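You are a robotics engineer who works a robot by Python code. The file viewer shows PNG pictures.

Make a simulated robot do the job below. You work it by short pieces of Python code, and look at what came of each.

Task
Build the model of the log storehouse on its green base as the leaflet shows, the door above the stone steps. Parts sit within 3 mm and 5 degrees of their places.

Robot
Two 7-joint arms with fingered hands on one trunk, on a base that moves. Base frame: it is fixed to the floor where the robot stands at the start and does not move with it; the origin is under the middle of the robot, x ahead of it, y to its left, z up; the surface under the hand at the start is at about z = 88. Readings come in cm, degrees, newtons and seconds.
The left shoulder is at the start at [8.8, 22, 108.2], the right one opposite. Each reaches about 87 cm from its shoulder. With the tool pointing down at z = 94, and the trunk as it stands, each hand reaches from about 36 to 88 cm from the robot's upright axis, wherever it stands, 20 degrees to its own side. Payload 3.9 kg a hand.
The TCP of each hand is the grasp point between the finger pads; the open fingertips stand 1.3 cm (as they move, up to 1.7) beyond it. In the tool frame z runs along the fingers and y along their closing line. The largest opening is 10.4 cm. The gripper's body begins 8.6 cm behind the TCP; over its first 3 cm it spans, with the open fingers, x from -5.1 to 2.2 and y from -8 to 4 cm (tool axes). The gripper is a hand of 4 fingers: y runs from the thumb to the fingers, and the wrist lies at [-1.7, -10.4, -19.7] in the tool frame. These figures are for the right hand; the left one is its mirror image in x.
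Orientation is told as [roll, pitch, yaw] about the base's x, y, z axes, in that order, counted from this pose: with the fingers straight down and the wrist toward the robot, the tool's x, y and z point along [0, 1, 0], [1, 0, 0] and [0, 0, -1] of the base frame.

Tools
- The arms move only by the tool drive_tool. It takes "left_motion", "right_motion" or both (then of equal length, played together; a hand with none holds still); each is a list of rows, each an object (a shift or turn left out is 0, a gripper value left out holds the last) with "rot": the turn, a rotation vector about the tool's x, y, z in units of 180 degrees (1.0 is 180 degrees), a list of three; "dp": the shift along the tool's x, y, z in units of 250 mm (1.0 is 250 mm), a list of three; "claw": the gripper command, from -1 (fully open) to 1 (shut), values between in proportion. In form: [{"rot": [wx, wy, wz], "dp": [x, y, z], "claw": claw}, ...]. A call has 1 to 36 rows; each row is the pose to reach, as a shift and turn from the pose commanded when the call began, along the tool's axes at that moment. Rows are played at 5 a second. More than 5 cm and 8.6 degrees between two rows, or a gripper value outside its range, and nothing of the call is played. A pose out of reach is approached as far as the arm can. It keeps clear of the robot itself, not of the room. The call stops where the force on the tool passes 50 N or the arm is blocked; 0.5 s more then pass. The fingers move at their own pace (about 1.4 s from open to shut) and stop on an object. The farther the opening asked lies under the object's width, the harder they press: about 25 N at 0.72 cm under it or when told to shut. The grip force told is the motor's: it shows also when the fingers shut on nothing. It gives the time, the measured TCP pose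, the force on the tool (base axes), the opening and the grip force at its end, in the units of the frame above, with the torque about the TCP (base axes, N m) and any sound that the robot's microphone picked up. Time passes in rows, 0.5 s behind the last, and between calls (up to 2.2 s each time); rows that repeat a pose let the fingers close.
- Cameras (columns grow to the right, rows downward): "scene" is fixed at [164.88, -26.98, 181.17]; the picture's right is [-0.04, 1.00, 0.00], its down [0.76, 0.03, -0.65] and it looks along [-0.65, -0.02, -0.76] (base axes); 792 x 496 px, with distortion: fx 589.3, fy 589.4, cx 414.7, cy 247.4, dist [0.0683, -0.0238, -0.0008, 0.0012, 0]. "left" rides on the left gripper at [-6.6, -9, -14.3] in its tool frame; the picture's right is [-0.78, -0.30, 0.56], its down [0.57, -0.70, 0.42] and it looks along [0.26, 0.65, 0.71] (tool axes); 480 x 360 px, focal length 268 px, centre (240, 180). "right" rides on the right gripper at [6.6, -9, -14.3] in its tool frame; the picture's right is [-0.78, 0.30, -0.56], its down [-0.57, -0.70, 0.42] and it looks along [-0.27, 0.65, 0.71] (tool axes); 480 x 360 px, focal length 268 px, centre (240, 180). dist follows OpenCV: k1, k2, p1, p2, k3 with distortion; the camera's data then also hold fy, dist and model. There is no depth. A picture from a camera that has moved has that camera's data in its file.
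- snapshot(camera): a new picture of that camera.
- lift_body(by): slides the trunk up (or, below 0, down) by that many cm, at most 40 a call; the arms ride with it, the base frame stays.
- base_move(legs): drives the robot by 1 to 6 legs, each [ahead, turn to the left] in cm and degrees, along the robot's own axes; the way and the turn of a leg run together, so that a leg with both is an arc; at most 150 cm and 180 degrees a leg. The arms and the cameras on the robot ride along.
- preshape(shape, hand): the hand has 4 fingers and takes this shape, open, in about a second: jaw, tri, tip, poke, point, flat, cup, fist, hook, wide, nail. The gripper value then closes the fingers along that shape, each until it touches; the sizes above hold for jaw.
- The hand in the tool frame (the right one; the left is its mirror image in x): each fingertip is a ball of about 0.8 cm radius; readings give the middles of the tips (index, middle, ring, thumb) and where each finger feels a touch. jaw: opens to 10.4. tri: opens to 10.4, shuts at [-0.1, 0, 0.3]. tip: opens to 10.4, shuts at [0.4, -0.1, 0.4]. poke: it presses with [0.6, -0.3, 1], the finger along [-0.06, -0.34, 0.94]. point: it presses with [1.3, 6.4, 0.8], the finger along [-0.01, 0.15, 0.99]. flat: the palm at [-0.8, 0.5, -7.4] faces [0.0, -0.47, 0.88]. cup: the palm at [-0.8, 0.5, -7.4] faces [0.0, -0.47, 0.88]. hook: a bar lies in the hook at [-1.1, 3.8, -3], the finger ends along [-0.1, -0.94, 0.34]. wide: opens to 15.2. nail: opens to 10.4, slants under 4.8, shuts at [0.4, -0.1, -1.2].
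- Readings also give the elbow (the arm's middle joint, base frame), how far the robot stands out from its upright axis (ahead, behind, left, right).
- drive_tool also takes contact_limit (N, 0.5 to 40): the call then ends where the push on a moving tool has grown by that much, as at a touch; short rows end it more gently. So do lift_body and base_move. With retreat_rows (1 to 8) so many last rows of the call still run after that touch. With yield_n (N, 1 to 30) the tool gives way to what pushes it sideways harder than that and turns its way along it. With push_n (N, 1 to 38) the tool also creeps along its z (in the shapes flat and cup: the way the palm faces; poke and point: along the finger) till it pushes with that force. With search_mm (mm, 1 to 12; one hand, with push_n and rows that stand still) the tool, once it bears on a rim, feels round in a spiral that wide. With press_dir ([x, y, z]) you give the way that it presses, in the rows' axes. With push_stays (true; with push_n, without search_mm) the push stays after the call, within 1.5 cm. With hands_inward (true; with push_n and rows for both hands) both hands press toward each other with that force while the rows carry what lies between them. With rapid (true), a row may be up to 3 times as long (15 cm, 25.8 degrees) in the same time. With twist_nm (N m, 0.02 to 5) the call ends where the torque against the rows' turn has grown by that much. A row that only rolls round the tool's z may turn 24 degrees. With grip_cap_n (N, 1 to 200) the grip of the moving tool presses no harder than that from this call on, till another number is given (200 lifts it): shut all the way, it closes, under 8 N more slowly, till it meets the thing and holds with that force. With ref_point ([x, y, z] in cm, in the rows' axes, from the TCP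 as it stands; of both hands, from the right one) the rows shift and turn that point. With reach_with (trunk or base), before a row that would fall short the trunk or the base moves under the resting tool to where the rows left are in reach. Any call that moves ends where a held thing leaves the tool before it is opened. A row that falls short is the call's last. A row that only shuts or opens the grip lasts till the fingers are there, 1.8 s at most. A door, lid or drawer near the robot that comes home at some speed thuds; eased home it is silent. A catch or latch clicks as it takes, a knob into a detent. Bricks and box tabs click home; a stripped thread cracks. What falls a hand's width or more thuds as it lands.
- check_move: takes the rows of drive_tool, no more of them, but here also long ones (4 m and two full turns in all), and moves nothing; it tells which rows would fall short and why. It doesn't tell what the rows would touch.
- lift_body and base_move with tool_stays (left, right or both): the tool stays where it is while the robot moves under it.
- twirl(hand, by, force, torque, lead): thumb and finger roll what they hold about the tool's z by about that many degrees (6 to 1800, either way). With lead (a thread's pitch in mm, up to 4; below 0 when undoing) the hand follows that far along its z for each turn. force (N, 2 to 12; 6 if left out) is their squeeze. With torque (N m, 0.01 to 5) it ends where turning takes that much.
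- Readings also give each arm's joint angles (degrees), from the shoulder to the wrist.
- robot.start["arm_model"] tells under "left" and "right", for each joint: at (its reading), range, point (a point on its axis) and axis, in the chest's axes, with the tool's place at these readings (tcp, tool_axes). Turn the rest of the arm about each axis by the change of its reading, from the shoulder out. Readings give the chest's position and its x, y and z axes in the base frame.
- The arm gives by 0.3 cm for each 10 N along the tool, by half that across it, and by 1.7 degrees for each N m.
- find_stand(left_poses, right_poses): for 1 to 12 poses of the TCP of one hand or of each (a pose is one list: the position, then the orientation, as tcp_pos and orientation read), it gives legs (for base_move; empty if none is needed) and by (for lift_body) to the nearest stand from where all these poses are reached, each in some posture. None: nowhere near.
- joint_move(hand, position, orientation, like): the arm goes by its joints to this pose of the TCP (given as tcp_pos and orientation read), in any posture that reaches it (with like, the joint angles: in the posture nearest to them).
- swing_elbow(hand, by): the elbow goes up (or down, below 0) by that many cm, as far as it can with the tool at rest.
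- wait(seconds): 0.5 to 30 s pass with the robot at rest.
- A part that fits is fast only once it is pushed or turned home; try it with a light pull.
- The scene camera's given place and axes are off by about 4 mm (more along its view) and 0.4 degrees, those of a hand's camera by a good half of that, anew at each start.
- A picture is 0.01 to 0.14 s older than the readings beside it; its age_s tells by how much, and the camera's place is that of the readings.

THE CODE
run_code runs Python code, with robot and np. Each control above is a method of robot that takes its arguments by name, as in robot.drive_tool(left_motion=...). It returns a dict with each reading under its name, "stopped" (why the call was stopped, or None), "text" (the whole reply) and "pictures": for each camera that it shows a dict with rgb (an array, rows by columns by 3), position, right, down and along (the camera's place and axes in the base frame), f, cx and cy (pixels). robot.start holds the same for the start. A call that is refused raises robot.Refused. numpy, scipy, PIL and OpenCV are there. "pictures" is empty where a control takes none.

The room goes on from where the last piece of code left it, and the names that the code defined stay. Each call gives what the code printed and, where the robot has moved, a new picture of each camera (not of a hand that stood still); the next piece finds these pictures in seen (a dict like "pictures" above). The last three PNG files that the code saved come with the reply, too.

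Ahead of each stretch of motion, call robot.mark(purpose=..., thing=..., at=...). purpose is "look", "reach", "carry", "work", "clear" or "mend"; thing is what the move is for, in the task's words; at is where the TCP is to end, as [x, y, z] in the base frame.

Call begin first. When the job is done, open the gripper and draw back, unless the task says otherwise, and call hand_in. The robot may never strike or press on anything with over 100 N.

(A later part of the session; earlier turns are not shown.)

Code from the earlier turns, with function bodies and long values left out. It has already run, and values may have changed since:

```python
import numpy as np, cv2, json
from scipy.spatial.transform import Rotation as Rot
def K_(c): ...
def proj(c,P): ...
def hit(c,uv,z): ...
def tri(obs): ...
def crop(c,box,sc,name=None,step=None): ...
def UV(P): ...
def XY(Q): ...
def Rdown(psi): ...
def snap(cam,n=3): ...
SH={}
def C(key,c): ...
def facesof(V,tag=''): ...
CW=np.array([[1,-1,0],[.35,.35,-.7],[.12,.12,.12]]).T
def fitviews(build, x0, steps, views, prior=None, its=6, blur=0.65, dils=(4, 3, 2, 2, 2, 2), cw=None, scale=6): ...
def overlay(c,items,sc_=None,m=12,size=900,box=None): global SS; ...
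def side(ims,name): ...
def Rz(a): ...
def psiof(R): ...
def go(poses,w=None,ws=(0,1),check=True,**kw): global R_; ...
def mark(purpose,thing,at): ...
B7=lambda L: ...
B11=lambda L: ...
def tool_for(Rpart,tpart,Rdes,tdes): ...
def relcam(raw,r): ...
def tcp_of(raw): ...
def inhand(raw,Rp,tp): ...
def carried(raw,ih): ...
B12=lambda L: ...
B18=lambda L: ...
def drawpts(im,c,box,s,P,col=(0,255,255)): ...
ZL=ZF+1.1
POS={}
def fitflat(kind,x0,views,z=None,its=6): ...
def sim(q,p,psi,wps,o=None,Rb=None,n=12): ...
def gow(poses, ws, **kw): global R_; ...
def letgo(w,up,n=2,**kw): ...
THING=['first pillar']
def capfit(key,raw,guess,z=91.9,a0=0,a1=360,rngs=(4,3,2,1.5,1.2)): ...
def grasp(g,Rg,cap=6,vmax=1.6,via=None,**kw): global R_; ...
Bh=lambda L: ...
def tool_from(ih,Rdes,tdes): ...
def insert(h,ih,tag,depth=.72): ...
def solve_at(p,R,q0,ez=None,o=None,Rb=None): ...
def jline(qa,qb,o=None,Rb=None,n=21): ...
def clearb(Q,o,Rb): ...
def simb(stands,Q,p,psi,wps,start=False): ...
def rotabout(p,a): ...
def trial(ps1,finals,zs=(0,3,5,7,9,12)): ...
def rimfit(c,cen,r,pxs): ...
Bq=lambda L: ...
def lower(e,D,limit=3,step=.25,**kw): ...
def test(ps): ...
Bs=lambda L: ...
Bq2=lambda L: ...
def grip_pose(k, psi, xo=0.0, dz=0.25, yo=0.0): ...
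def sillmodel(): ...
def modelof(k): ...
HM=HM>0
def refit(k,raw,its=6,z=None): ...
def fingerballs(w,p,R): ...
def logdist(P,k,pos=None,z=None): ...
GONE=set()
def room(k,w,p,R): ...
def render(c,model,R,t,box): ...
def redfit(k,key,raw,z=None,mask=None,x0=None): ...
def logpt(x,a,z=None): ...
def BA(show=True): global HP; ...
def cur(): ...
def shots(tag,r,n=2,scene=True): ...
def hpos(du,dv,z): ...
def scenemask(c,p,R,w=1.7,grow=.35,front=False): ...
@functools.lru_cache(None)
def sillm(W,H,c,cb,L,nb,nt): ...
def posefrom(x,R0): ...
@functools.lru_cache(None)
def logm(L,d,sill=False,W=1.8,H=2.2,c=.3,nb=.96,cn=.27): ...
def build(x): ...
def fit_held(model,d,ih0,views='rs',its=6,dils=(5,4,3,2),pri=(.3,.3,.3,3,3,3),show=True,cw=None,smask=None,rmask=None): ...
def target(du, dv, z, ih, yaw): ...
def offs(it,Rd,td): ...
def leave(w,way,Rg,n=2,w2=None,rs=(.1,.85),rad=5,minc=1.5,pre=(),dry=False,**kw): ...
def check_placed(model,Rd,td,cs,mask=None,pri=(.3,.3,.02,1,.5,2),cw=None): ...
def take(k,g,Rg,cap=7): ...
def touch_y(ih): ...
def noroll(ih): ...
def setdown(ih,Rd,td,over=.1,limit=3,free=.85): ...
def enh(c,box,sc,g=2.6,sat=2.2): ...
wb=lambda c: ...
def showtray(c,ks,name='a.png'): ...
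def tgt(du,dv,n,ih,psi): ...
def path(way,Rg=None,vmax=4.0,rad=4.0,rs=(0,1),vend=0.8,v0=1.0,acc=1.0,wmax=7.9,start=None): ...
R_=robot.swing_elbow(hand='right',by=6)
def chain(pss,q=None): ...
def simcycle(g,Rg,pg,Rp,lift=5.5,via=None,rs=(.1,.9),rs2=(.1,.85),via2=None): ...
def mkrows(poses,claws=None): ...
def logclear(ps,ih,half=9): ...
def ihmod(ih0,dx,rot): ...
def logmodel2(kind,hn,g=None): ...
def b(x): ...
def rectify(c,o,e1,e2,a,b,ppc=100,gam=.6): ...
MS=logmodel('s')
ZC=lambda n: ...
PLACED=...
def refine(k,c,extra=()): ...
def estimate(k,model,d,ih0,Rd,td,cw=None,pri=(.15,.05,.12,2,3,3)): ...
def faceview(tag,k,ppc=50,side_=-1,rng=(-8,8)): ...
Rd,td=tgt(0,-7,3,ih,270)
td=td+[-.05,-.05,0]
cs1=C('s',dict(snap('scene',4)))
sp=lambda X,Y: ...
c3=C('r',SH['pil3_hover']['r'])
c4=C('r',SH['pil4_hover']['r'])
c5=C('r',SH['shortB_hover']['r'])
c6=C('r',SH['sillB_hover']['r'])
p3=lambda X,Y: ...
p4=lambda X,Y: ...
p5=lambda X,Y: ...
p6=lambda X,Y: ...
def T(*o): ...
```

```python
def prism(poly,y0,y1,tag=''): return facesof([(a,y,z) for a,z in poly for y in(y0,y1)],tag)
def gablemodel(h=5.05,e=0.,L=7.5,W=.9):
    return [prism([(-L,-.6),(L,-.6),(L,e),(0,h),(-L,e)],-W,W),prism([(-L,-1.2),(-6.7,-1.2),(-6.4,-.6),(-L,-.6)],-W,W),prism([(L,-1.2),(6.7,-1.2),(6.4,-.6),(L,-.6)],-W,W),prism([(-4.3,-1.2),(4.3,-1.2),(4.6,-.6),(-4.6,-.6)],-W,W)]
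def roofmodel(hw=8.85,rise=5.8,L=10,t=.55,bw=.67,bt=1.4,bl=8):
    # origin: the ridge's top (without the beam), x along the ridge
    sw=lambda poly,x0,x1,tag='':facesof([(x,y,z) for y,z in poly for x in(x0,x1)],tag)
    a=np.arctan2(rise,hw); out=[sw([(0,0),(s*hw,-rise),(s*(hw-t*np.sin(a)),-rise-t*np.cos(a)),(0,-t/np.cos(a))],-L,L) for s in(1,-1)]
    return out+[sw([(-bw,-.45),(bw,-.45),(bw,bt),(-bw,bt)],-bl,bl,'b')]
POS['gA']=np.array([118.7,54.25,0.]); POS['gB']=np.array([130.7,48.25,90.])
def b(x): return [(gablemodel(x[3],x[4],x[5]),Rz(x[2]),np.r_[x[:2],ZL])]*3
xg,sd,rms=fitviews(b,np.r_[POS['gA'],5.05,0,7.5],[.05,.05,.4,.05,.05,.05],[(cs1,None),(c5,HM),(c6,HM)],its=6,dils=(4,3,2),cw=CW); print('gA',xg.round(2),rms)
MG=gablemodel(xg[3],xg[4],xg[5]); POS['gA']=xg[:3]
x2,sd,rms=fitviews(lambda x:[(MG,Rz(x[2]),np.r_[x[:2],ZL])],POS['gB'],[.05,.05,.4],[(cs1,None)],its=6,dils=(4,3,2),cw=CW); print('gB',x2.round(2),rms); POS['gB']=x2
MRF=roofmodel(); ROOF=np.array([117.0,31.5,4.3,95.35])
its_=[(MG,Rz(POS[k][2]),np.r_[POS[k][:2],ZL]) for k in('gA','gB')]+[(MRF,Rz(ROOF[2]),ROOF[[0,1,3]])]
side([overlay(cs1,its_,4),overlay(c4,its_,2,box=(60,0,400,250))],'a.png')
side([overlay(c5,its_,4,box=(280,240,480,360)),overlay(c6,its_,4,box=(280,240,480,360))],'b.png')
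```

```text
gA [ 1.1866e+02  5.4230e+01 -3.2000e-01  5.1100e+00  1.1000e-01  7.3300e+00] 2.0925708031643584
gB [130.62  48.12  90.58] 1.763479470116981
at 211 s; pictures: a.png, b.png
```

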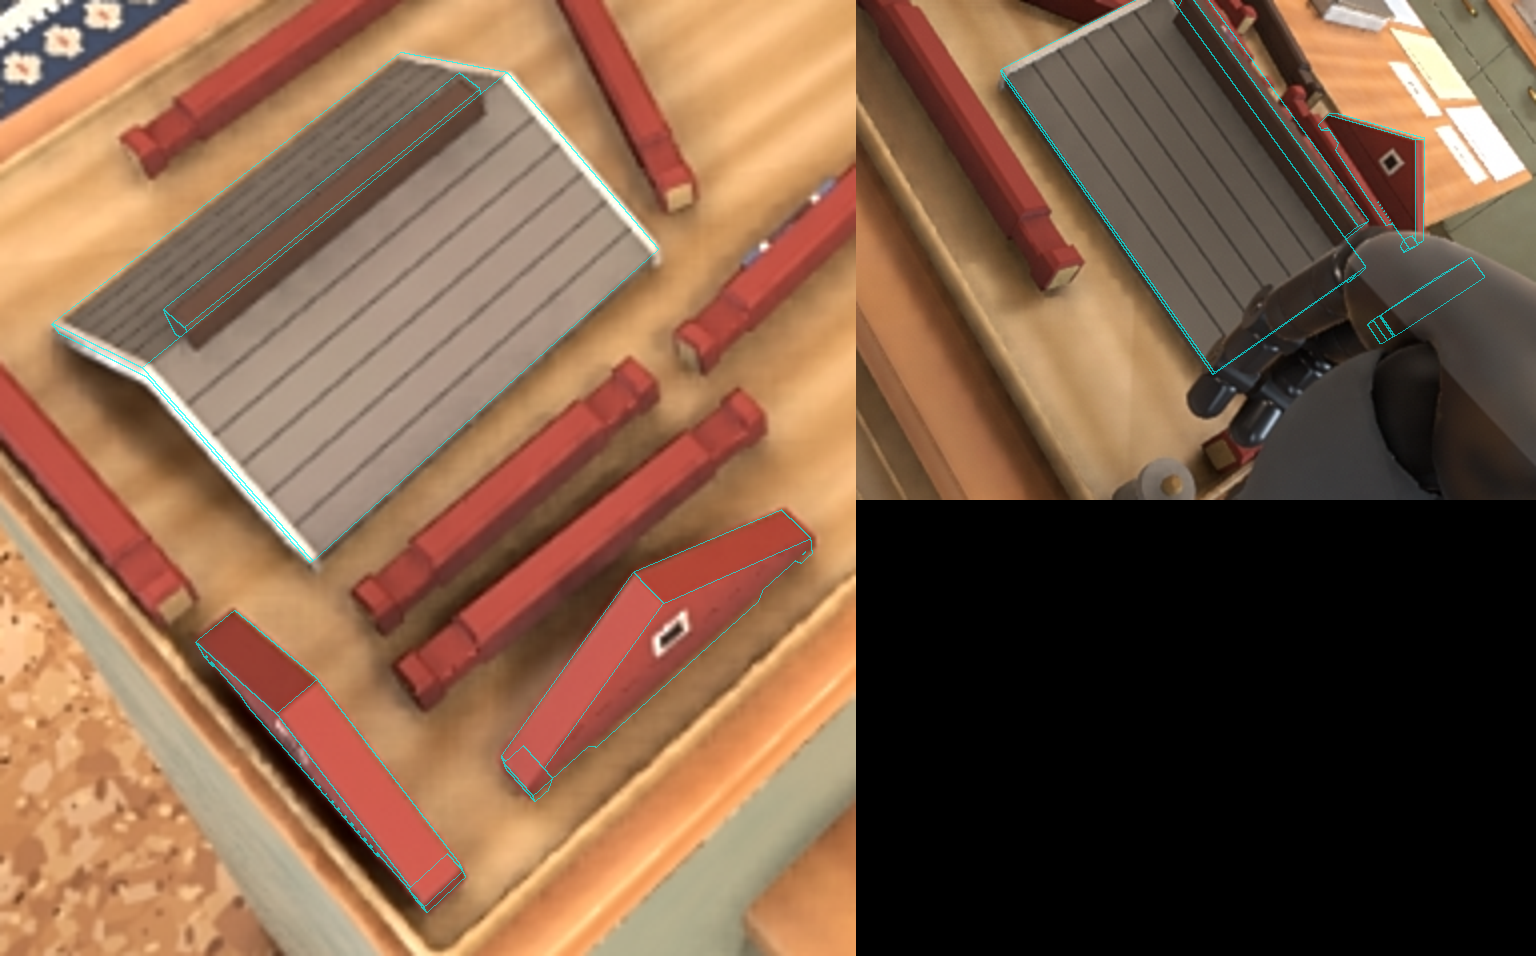

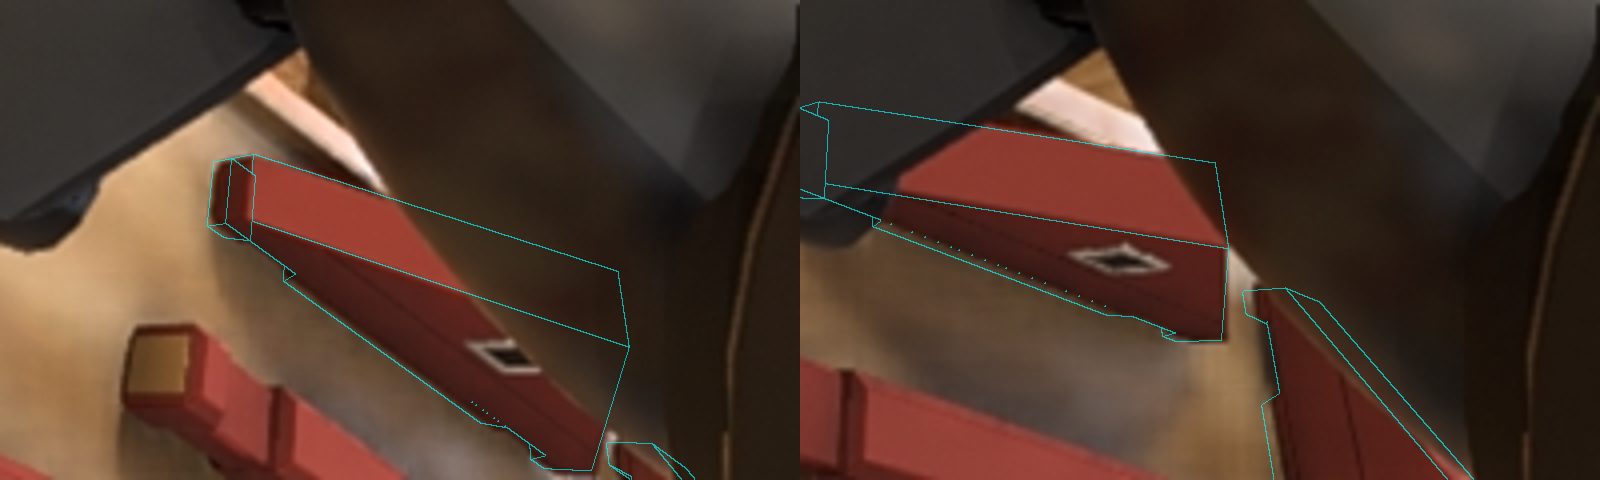

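```python
MG=gablemodel(5.1,0.03,7.47)
def cdist(P,model,R,t):
    q=R.T@(P-t); best=9e9
    for body in model:
        if all(n@(q-F[0])<0 for F,n,_ in body): return -1.
        for F,n,_ in body:
            h=n@(q-F[0])
            if h<0: continue
            pr=q-h*n; E=np.roll(F,-1,0)-F; cr=np.cross(E,pr-F)@n
            if (cr>=0).all() or (cr<=0).all(): best=min(best,h)
            else:
                s=np.clip(((q-F)*E).sum(1)/(E*E).sum(1),0,1); best=min(best,np.linalg.norm(F+s[:,None]*E-q,axis=1).min())
    return best
def others():
    o={k:(MG,Rz(POS[k][2]),np.r_[POS[k][:2],ZL]) for k in('gA','gB') if k not in GONE}
    if 'roof' not in GONE: o['roof']=(MRF,Rz(ROOF[2]),ROOF[[0,1,3]])
    return o
def room2(k,w,p,R):
    out=room(k,w,p,R); B=fingerballs(w,p,R)+[(p+R@np.array(a),r) for a,r in(((0,-3.5,-7),2),((.9,3.6,-6),1.2),((-1.1,3.6,-6),1.2),((-3.3,3,-6),1.2),((-1.3,1,-9),3.8),((-1.3,-3.5,-11),4),((6.6,-9,-14.3),2.5))]
    for j,it in others().items():
        if j!=k:
            v=min(cdist(P,*it)-r for P,r in B)
            if v<2: out[j]=round(float(v),2)
    return out
for k,via in [('shortC',[np.array([75,46,103.]),np.array([108,45,101.])]),('shortA',[np.array([72,48,103.])])]:
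    g,Rg=grip_pose(k,90,2.3,yo=-.05,dz=.3); print(k,room2(k,2.45,g,Rg))
    for rs in((.08,.6),(.08,.9)):
        simcycle(g,Rg,hpos(2.2,7,ZC(3)+.65),Rdown(90),lift=4.5,via=via+[g+[0,0,8]],rs=rs,via2=[np.array([78,54,103.])])
        leave(2.8,[4.5]+via+[g+[0,0,8],g+[0,0,4]],Rg,rs=rs,rad=5,dry=True)
```

```text
shortC {'longE': -0.04, 'roof': 0.88}
  seg 35 err 0.1 clear 6.3 elbow z 128 [-53.  52.  37.  70.  88. -33. -15.] dq 18 |j6| 25
  seg 3 err 0.0 clear 34.3 elbow z 125 [-46.  51.  33.  63.  89. -32. -21.] dq 3 |j6| 32
  seg 22 err 0.0 clear 2.3 elbow z 121 [ 27.  50. -29.  78.  22. -72.  73.] dq 13 |j6| 30
  seg 2 err 0.0 clear 1.6 elbow z 120 [ 27.  49. -30.  75.  21. -69.  74.] dq 1 |j6| 69
Traceback (most recent call last):
  File "code137", line 29, in <module>
    leave(2.8,[4.5]+via+[g+[0,0,8],g+[0,0,4]],Rg,rs=rs,rad=5,dry=True)
    ~~~~~^^^^^^^^^^^^^^^^^^^^^^^^^^^^^^^^^^^^^^^^^^^^^^^^^^^^^^^^^^^^^
  File "code86", line 5, in leave
    if dry: return test(ps)
                   ~~~~^^^^
  File "code65", line 4, in test
    print('pred',pr[-1][0].round(0),'err %.1f clear %.1f'%(max(a[1] for a in pr),min(clear(a[0]) for a in pr)),'rows',len(ps),'dq',np.abs(np.diff(Qs,axis=0)).max().round(0),'min|j6|',np.abs(Qs[:,5]).min().round(0),'|',robot.check_move(right_motion=mkrows(ps))['text'].split('right fingertips')[0].strip()[:220])
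                                                                                                                                                                                                                          ~~~~~~~~~~~~~~~~^^^^^^^^^^^^^^^^^^^^^^^^^
Refused: the rows must be a list of 1 to 36 entries
at 211 s; pictures: none, as the robot has not moved
```

```python
for dz,yo in((.3,.1),(.5,.1),(.5,0),(.55,.15)):
    g,Rg=grip_pose('shortC',90,2.3,yo=yo,dz=dz); print(dz,yo,room2('shortC',2.45,g,Rg))
for k,via in [('shortC',[np.array([75,46,103.]),np.array([108,45,101.])]),('shortA',[np.array([72,48,103.])])]:
    g,Rg=grip_pose(k,90,2.3,yo=.1,dz=.5); print(k,room2(k,2.45,g,Rg))
    for rs in((.06,.9),):
        simcycle(g,Rg,hpos(2.2,7,ZC(3)+.85),Rdown(90),lift=4.5,via=via+[g+[0,0,8]],rs=rs,via2=[np.array([78,54,103.])])
        leave(2.8,[4.5]+via+[g+[0,0,8],g+[0,0,4]],Rg,rs=rs,rad=5,dry=True)
```

```text
0.3 0.1 {'longE': 0.07, 'roof': 0.8}
0.5 0.1 {'longE': 0.21, 'roof': 0.96}
0.5 0 {'longE': 0.14, 'roof': 1.02}
0.55 0.15 {'longE': 0.28, 'roof': 0.98}
shortC {'longE': 0.21, 'roof': 0.96}
  seg 29 err 0.4 clear 6.3 elbow z 127 [-52.  51.  38.  71.  86. -34. -15.] dq 14 |j6| 34
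  seg 3 err 0.0 clear 34.3 elbow z 125 [-46.  50.  35.  64.  87. -33. -21.] dq 3 |j6| 33
  seg 22 err 0.0 clear 2.2 elbow z 121 [ 27.  50. -28.  78.  21. -72.  72.] dq 12 |j6| 32
  seg 2 err 0.0 clear 1.5 elbow z 120 [ 27.  48. -29.  75.  20. -70.  73.] dq 1 |j6| 70
pred [-52.  51.  38.  71.  86. -34. -15.] err 0.4 clear 5.9 rows 31 dq 14.0 min|j6| 34.0 | every row is in reach
shortA {}
  seg 27 err 18.7 clear 6.3 elbow z 149 [-63. 144.  -3.  92. 161.  19.  17.] dq 17 |j6| 5
  seg 3 err 28.4 clear 14.4 elbow z 149 [-63. 144.   1.  90. 161.  22.  13.] dq 2 |j6| 19
  seg 14 err 39.7 clear 14.6 elbow z 149 [-63. 144.  -4.  87. 161.  14.  50.] dq 5 |j6| 13
  seg 2 err 39.7 clear 18.2 elbow z 149 [-63. 144.  -3.  85. 161.  15.  47.] dq 2 |j6| 14
pred [-63. 144.  -3.  92. 161.  19.  17.] err 18.7 clear 5.9 rows 29 dq 17.0 min|j6| 5.0 | every row is in reach
at 211 s; pictures: scene
```

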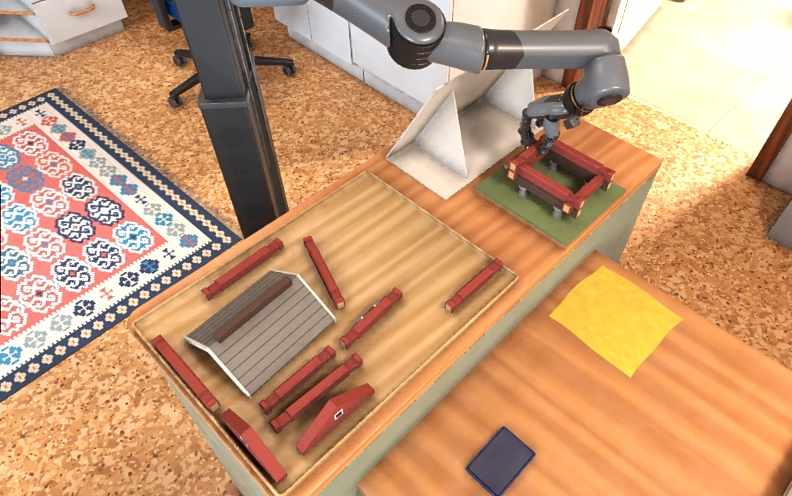

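```python
g,Rg=grip_pose('shortC',90,2.3,yo=.1,dz=.5)
THING[0]='plain short log'; mark('reach',THING[0],g)
leave(2.8,[4.5,np.array([75,46,103.]),np.array([110,45,101.]),g+[0,0,7.5],g+[0,0,3.5]],Rg,w2=2.45,rs=(.06,.88),rad=5)
d=shots('shortC_hover',R_); c=C('r',d['r']); cs=C('s',d['s'])
it=check_placed(*PLACED[-1],cs,cw=CW)
side([overlay(c,[(modelof(k),Rz(POS[k][2]),np.r_[POS[k][:2],ZL]) for k in ['shortC','longE']],size=900),overlay(cs,PLACED[-3:],size=700)],'a.png')
```

```text
pred q [-52.  51.  38.  70.  86. -34. -16.] err 0.3 clear 5.9 rows 32 max dq 14.0
t 218.4 stop None | uv [121.13  44.3   94.18] ori [0.0, -0.1, 48.3] psi 90.9 F [-0.3, 0.0, -0.2] w 2.22 gf 0.1 
   q [-44.6, 43.6, 47.5, 70.9, 74.6, -43.3, -18.5] elbow [108.   3. 123.] base [38.38, -64.92, 97.4] chest [38.57, -65.16, 136.13]
   tips [[0.94, 1.93, 0.44], [-1.14, 2.09, 0.4], [-3.09, -0.7, -5.33], [-0.01, -2.12, 0.32]] {}
placed: shift [ 0.23  0.27 -0.02] turn [ 1.2  0.1 -0.1] rms 2.3
at 218 s; pictures: scene, right, a.png
```

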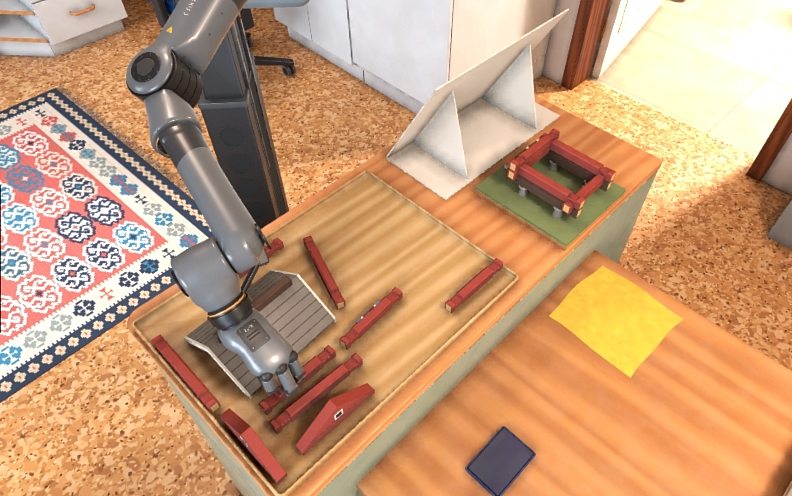

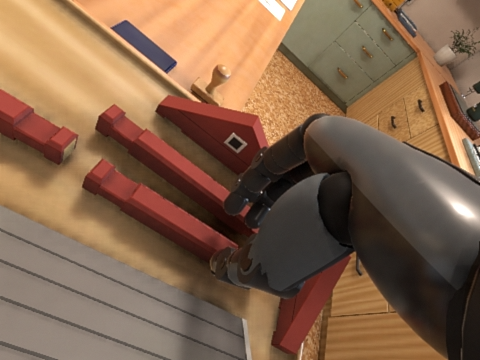

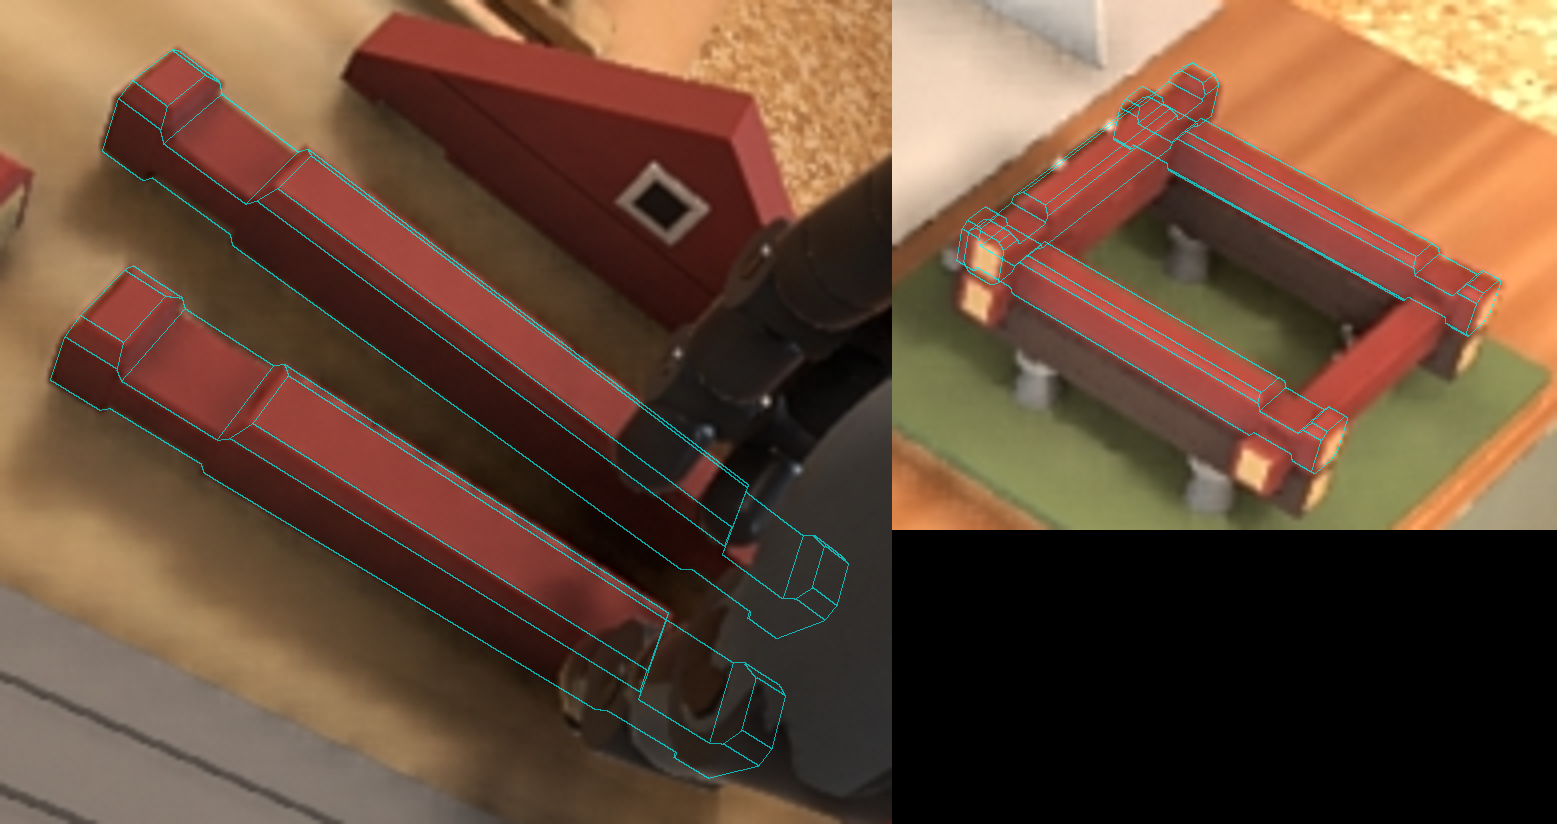

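```python
refine('shortC',c); refine('longE',c)
g,Rg=grip_pose('shortC',90,2.3,yo=.05,dz=.5); print(room2('shortC',2.45,g,Rg))
ih=take('shortC',g,Rg); print(ih[1].round(2))
Rd,td=tgt(0,7,3,ih,90); td=td+[-.05,-.05,0]; pg,Rg2=tool_from(ih,Rd,td); print(td,pg,psiof(Rg2))
p0,R0=cur()
ps=path([p0+[0,0,8],np.array([100,52,101.]),np.array([72,56,103.]),pg+[3,0,4],pg+[0,0,1.8]],Rg2,rad=6,rs=(.2,.8),v0=.5,vend=.4); test(ps)
chain([ps,path([pg],Rg2,vmax=1,start=ps[-1])]); print(np.round([p for p,R in ps[:7]],1))
```

```text
shortC moved by [0.02 0.03 0.56] rms 2.1
longE moved by [0.02 0.04 0.22] rms 2.0
{'longE': 0.17, 'roof': 1.02}
t 220.5 stop None | uv [120.92  44.32  91.09] ori [-0.5, -0.5, 48.4] psi 91.0 F [-0.9, 1.2, 10.0] w 1.5 gf 7.3 
   q [-40.1, 43.4, 45.2, 65.0, 74.9, -40.5, -22.9] elbow [107.   5. 121.] base [38.38, -64.92, 97.4] chest [38.39, -65.05, 136.07]
   tips [[0.79, 1.47, 0.38], [-1.11, 1.36, 0.31], [-3.03, -0.76, -5.91], [0.0, -1.55, 0.3]] {'right_touch': [[0.91, 0.93, 0.52], [-1.09, 2.93, 0.32], None, [0.1, -0.87, 0.49]]}
   at [120.97  44.34  91.09] aim [121.01  44.54  90.56]
[2.27 0.53 1.37]
[51.49506238 55.79547469 97.75      ] [53.75130861 55.24249597 99.13994576] 89.76488312363901
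pred [ 24.  41. -17.  79.  11. -76.  65.] err 0.0 clear -0.5 rows 23 dq 8.0 min|j6| 40.0 | every row is in reach
  seg 23 err 0.0 clear -0.5 elbow z 117 [ 24.  41. -17.  79.  11. -76.  65.] dq 8 |j6| 40
  seg 2 err 0.0 clear -1.1 elbow z 117 [ 24.  40. -18.  77.  11. -74.  66.] dq 1 |j6| 74
[[121.   44.3  92. ]
 [121.   44.3  93.9]
 [120.5  44.5  96.6]
 [118.1  45.4  99. ]
 [114.5  46.7  99.7]
 [111.   48.  100. ]
 [107.4  49.3 100.3]]
at 221 s; pictures: scene, right
```

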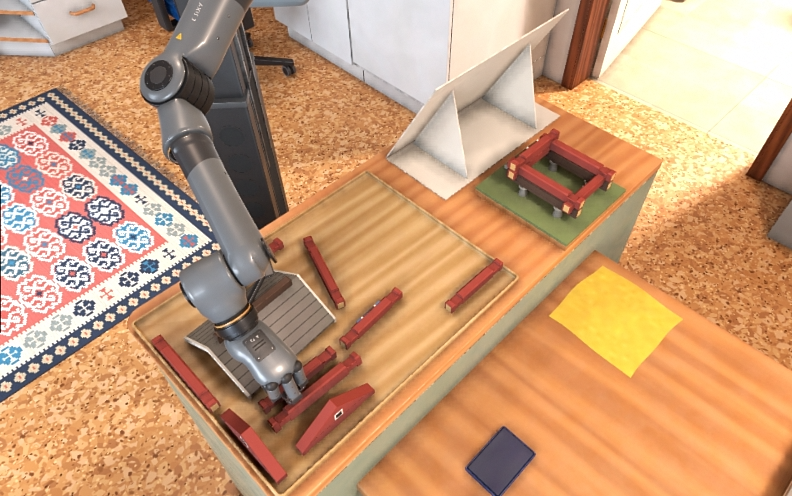

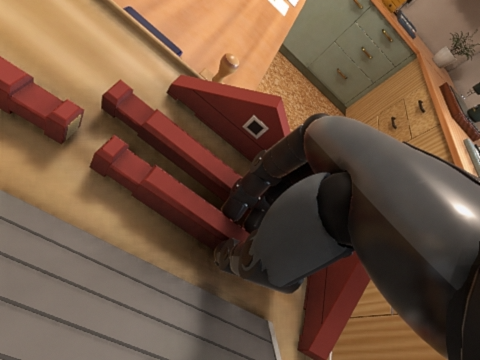

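```python
d=shots('shortC_stuck',R_,n=3); c=C('r',d['r']); cs=C('s',d['s'])
def gam(im,g=.55): return im.point(lambda v:int(255*(v/255)**g))
items=[(modelof(k),Rz(POS[k][2]),np.r_[POS[k][:2],ZL]) for k in ['shortC','longE']]
side([gam(crop(c,(190,130,320,290),5)),gam(crop(cs,(245,335,345,435),8))],'a.png')
side([overlay(c,items,4,box=(80,70,320,290)),overlay(cs,items,7,box=(250,335,370,440))],'b.png')
print(R_['text'])
```

```text
time: 220.5
left_tcp_pos: [7.25, -13.16, 138.88]
left_orientation: [-0.1, 0.0, 97.0]
left_wrist_force: [-0.5, 0.1, -0.6]
left_torque: [0.0, -0.01, 0.05]
left_grip_width: 10.38
left_finger_force: 0.0
left_shape: jaw
left_fingertips: [[-1.14, 5.96, 0.4], [1.06, 6.01, 0.4], [3.52, 5.96, 0.04], [-0.07, -6.02, 0.08]]
left_joint angles: [57.2, 69.4, -17.9, 118.5, 71.2, -102.0, 49.0]
left_elbow: [-9.69, -45.21, 136.36]
right_tcp_pos: [119.03, -49.18, 91.09]
right_orientation: [-0.5, -0.5, 48.4]
right_wrist_force: [-0.9, 1.2, 10.0]
right_torque: [0.14, -0.23, 0.02]
right_grip_width: 1.5
right_finger_force: 7.3
right_shape: tri
right_fingertips: [[0.79, 1.47, 0.38], [-1.11, 1.36, 0.31], [-3.03, -0.76, -5.91], [0.0, -1.55, 0.3]]
right_touch: [[0.91, 0.93, 0.52], [-1.09, 2.93, 0.32], -, [0.1, -0.87, 0.49]]
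right_joint angles: [-40.1, 43.4, 45.2, 65.0, 74.9, -40.5, -22.9]
right_elbow: [81.63, -68.71, 121.14]
right joints allow a turn about the tool's z of: [120.0, -30.0]
trunk travel left (down, up): [-81.3, 12.7]
robot x, y, heading: [38.38, -64.92, 97.4]
stands out: [63.2, 23.8, 53.6, 87.6]
chest position: [38.39, -65.05, 136.07]
chest axes: [[-0.1237, 0.9923, -0.0001], [-0.9923, -0.1237, -0.0018], [-0.0018, -0.0002, 1.0]]
at 221 s; pictures: a.png, b.png
```

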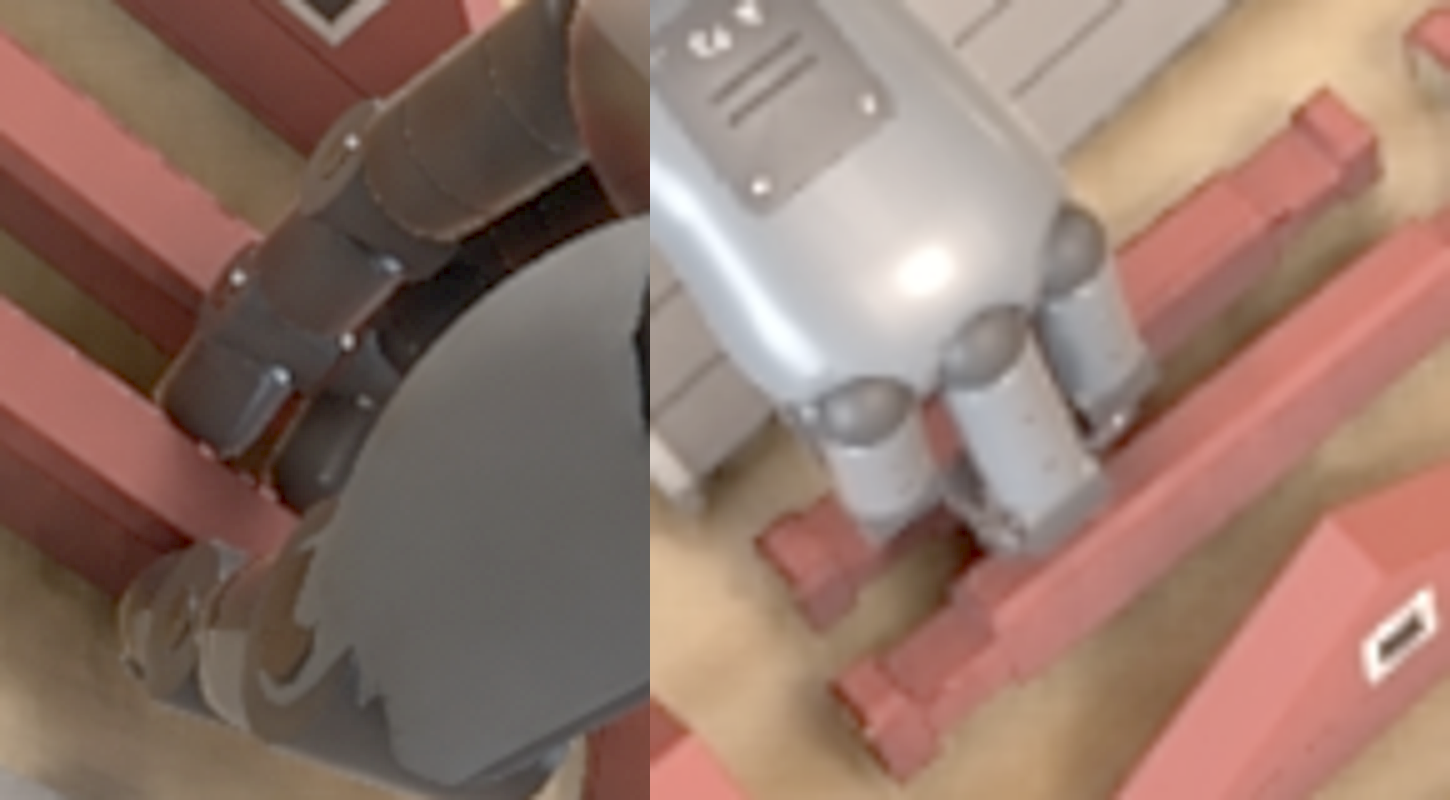

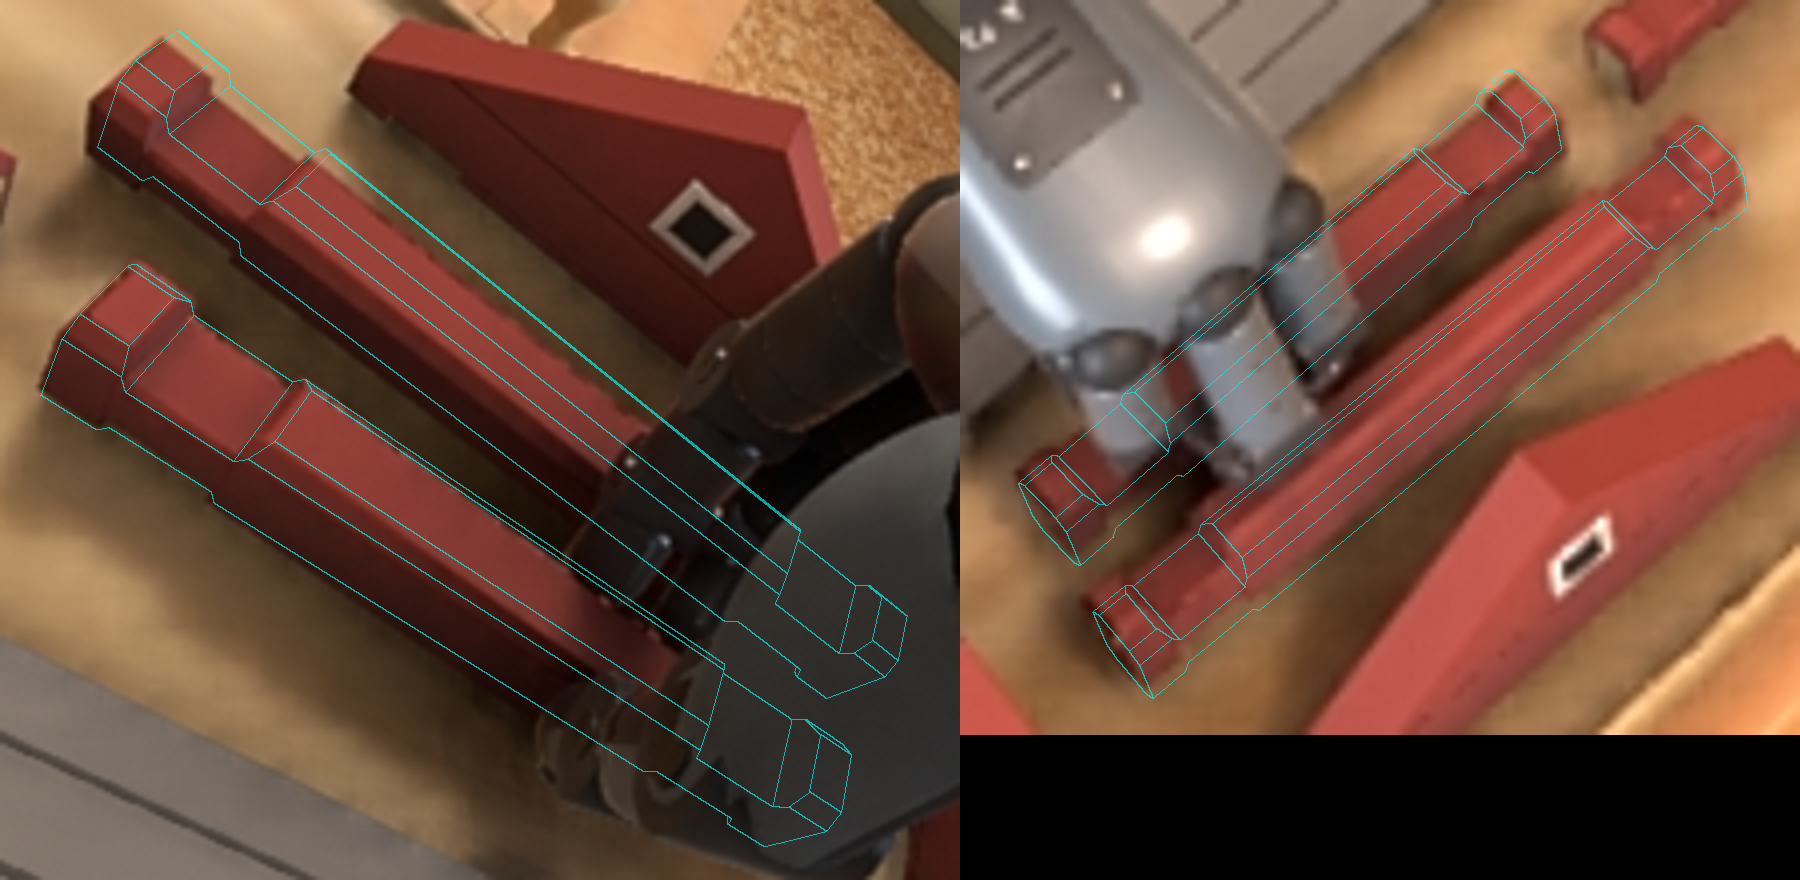

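```python
mark('carry',THING[0],pg)
p0,R0=cur()
go([(p0+[0,0,z],Rdown(91.3)) for z in(.1,.5,1.0,1.5)])
d=shots('shortC_lift',R_,n=3); c=C('r',d['r']); cs=C('s',d['s'])
ih0=(ih[0],np.array([2.27,0,1.3]))
ihl,it=fit_held(MS,d,ih0,pri=(.2,.1,.2,3,3,3),cw=CW,show=False); print(np.degrees(Rot.from_matrix(it[1]).as_rotvec()).round(1),it[2].round(2))
side([overlay(c,[it,items[1]],4,box=(80,70,320,290)),overlay(cs,[it,items[1]],7,box=(250,335,370,440))],'a.png')
```

```text
t 222.2 stop stopped in row 4 (right hand): the held thing left the tool; the commanded pose is now the measured one | uv [121.    44.36  91.92] ori [0.3, 0.7, 49.0] psi 91.6 F [0.2, -0.4, 0.5] w 0.14 gf 0.1 
   q [-41.4, 44.2, 46.0, 66.1, 75.7, -43.0, -22.2] elbow [107.   4. 122.] base [38.38, -64.92, 97.4] chest [38.49, -65.09, 136.02]
   tips [[0.81, 0.91, 0.36], [-1.09, 0.86, 0.39], [-2.97, -0.67, -5.43], [0.03, -0.84, 0.29]] {'right_touch': [None, [-0.62, 0.57, 1.26], None, None]} torque [-0.05, -0.03, 0.03]
fit change (tool axes) [-0.02  0.23  0.79 -2.13 -4.06  0.72] rms 2.3 in tool [2.25 0.23 2.09]
[ 0.9 -3.2  1.3] [118.75  44.43  89.87]
at 222 s; pictures: scene, right, a.png
```

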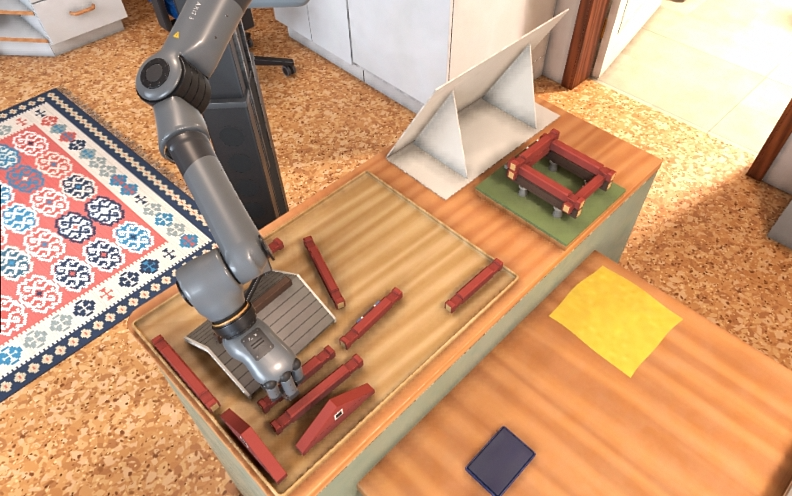

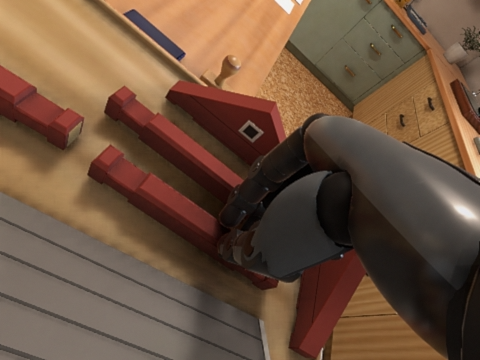

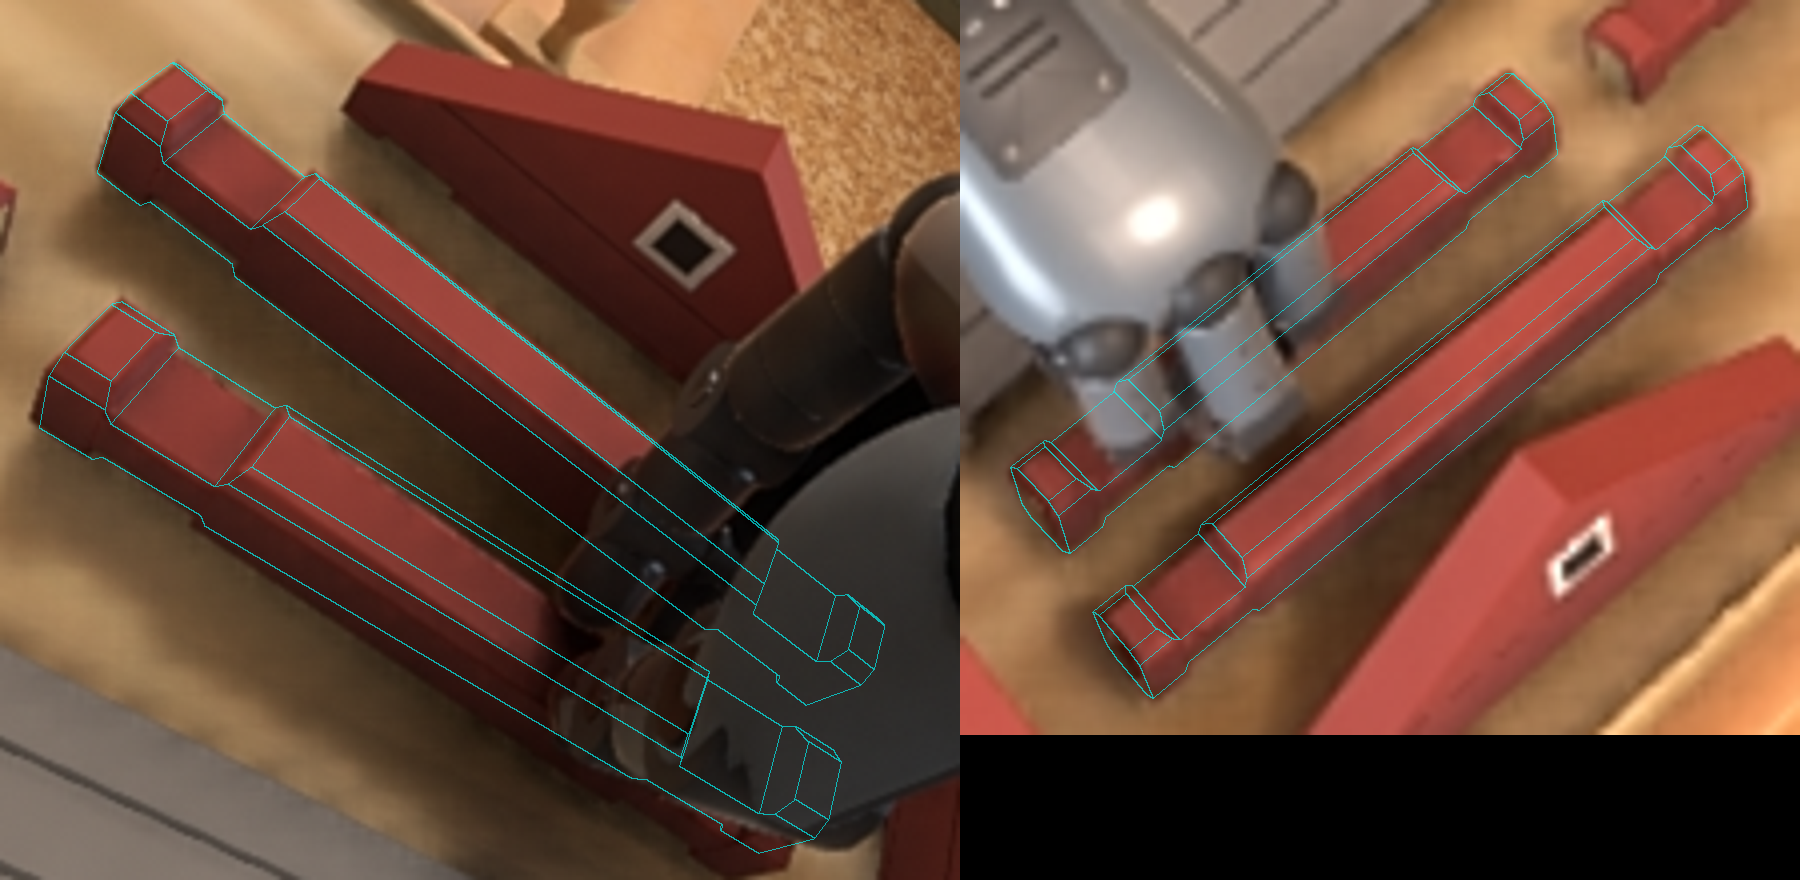

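```python
GONE.discard('shortC'); old=POS['shortC'].copy()
pT,RT=tcp_of(d['r']); sm=scenemask(cs,pT,RT,w=.2,grow=.7)
HM2=cv2.dilate(HM.astype(np.uint8),np.ones((25,25),np.uint8))>0
for k in('shortC','longE'):
    x,sd,rms=fitviews(lambda x:[(modelof(k),Rz(x[2]),np.r_[x[:2],ZL])]*2,POS[k],[.05,.05,.4],[(c,HM2),(cs,sm)],its=6,dils=(6,4,3,2),cw=CW); print(k,(x-POS[k]).round(2),x.round(2),rms); POS[k]=x
items=[(modelof(k),Rz(POS[k][2]),np.r_[POS[k][:2],ZL]) for k in ['shortC','longE']]
side([overlay(c,items,4,box=(80,70,320,290)),overlay(cs,items,7,box=(250,335,370,440))],'a.png')
ims=[]
for tag,x0 in(('shortB_h',-1.1),('doorM_h',-1.1),('doorM_h',.8)):
    dd=SH[tag]; pT_,RT_=tcp_of(dd['r']); ims.append(rectify(C('s',dd['s']),pT_+RT_[:,0]*x0,RT_[:,1],-RT_[:,2],(-6,7),(-2.5,7),ppc=45))
side(ims,'b.png')
```

```text
shortC [ 0.04 -0.35 -1.23] [118.75  44.19   0.19] 2.198799084083329
longE [0.03 0.08 0.48] [117.98  48.78  -0.84] 2.1000042456325647
at 222 s; pictures: a.png, b.png
```

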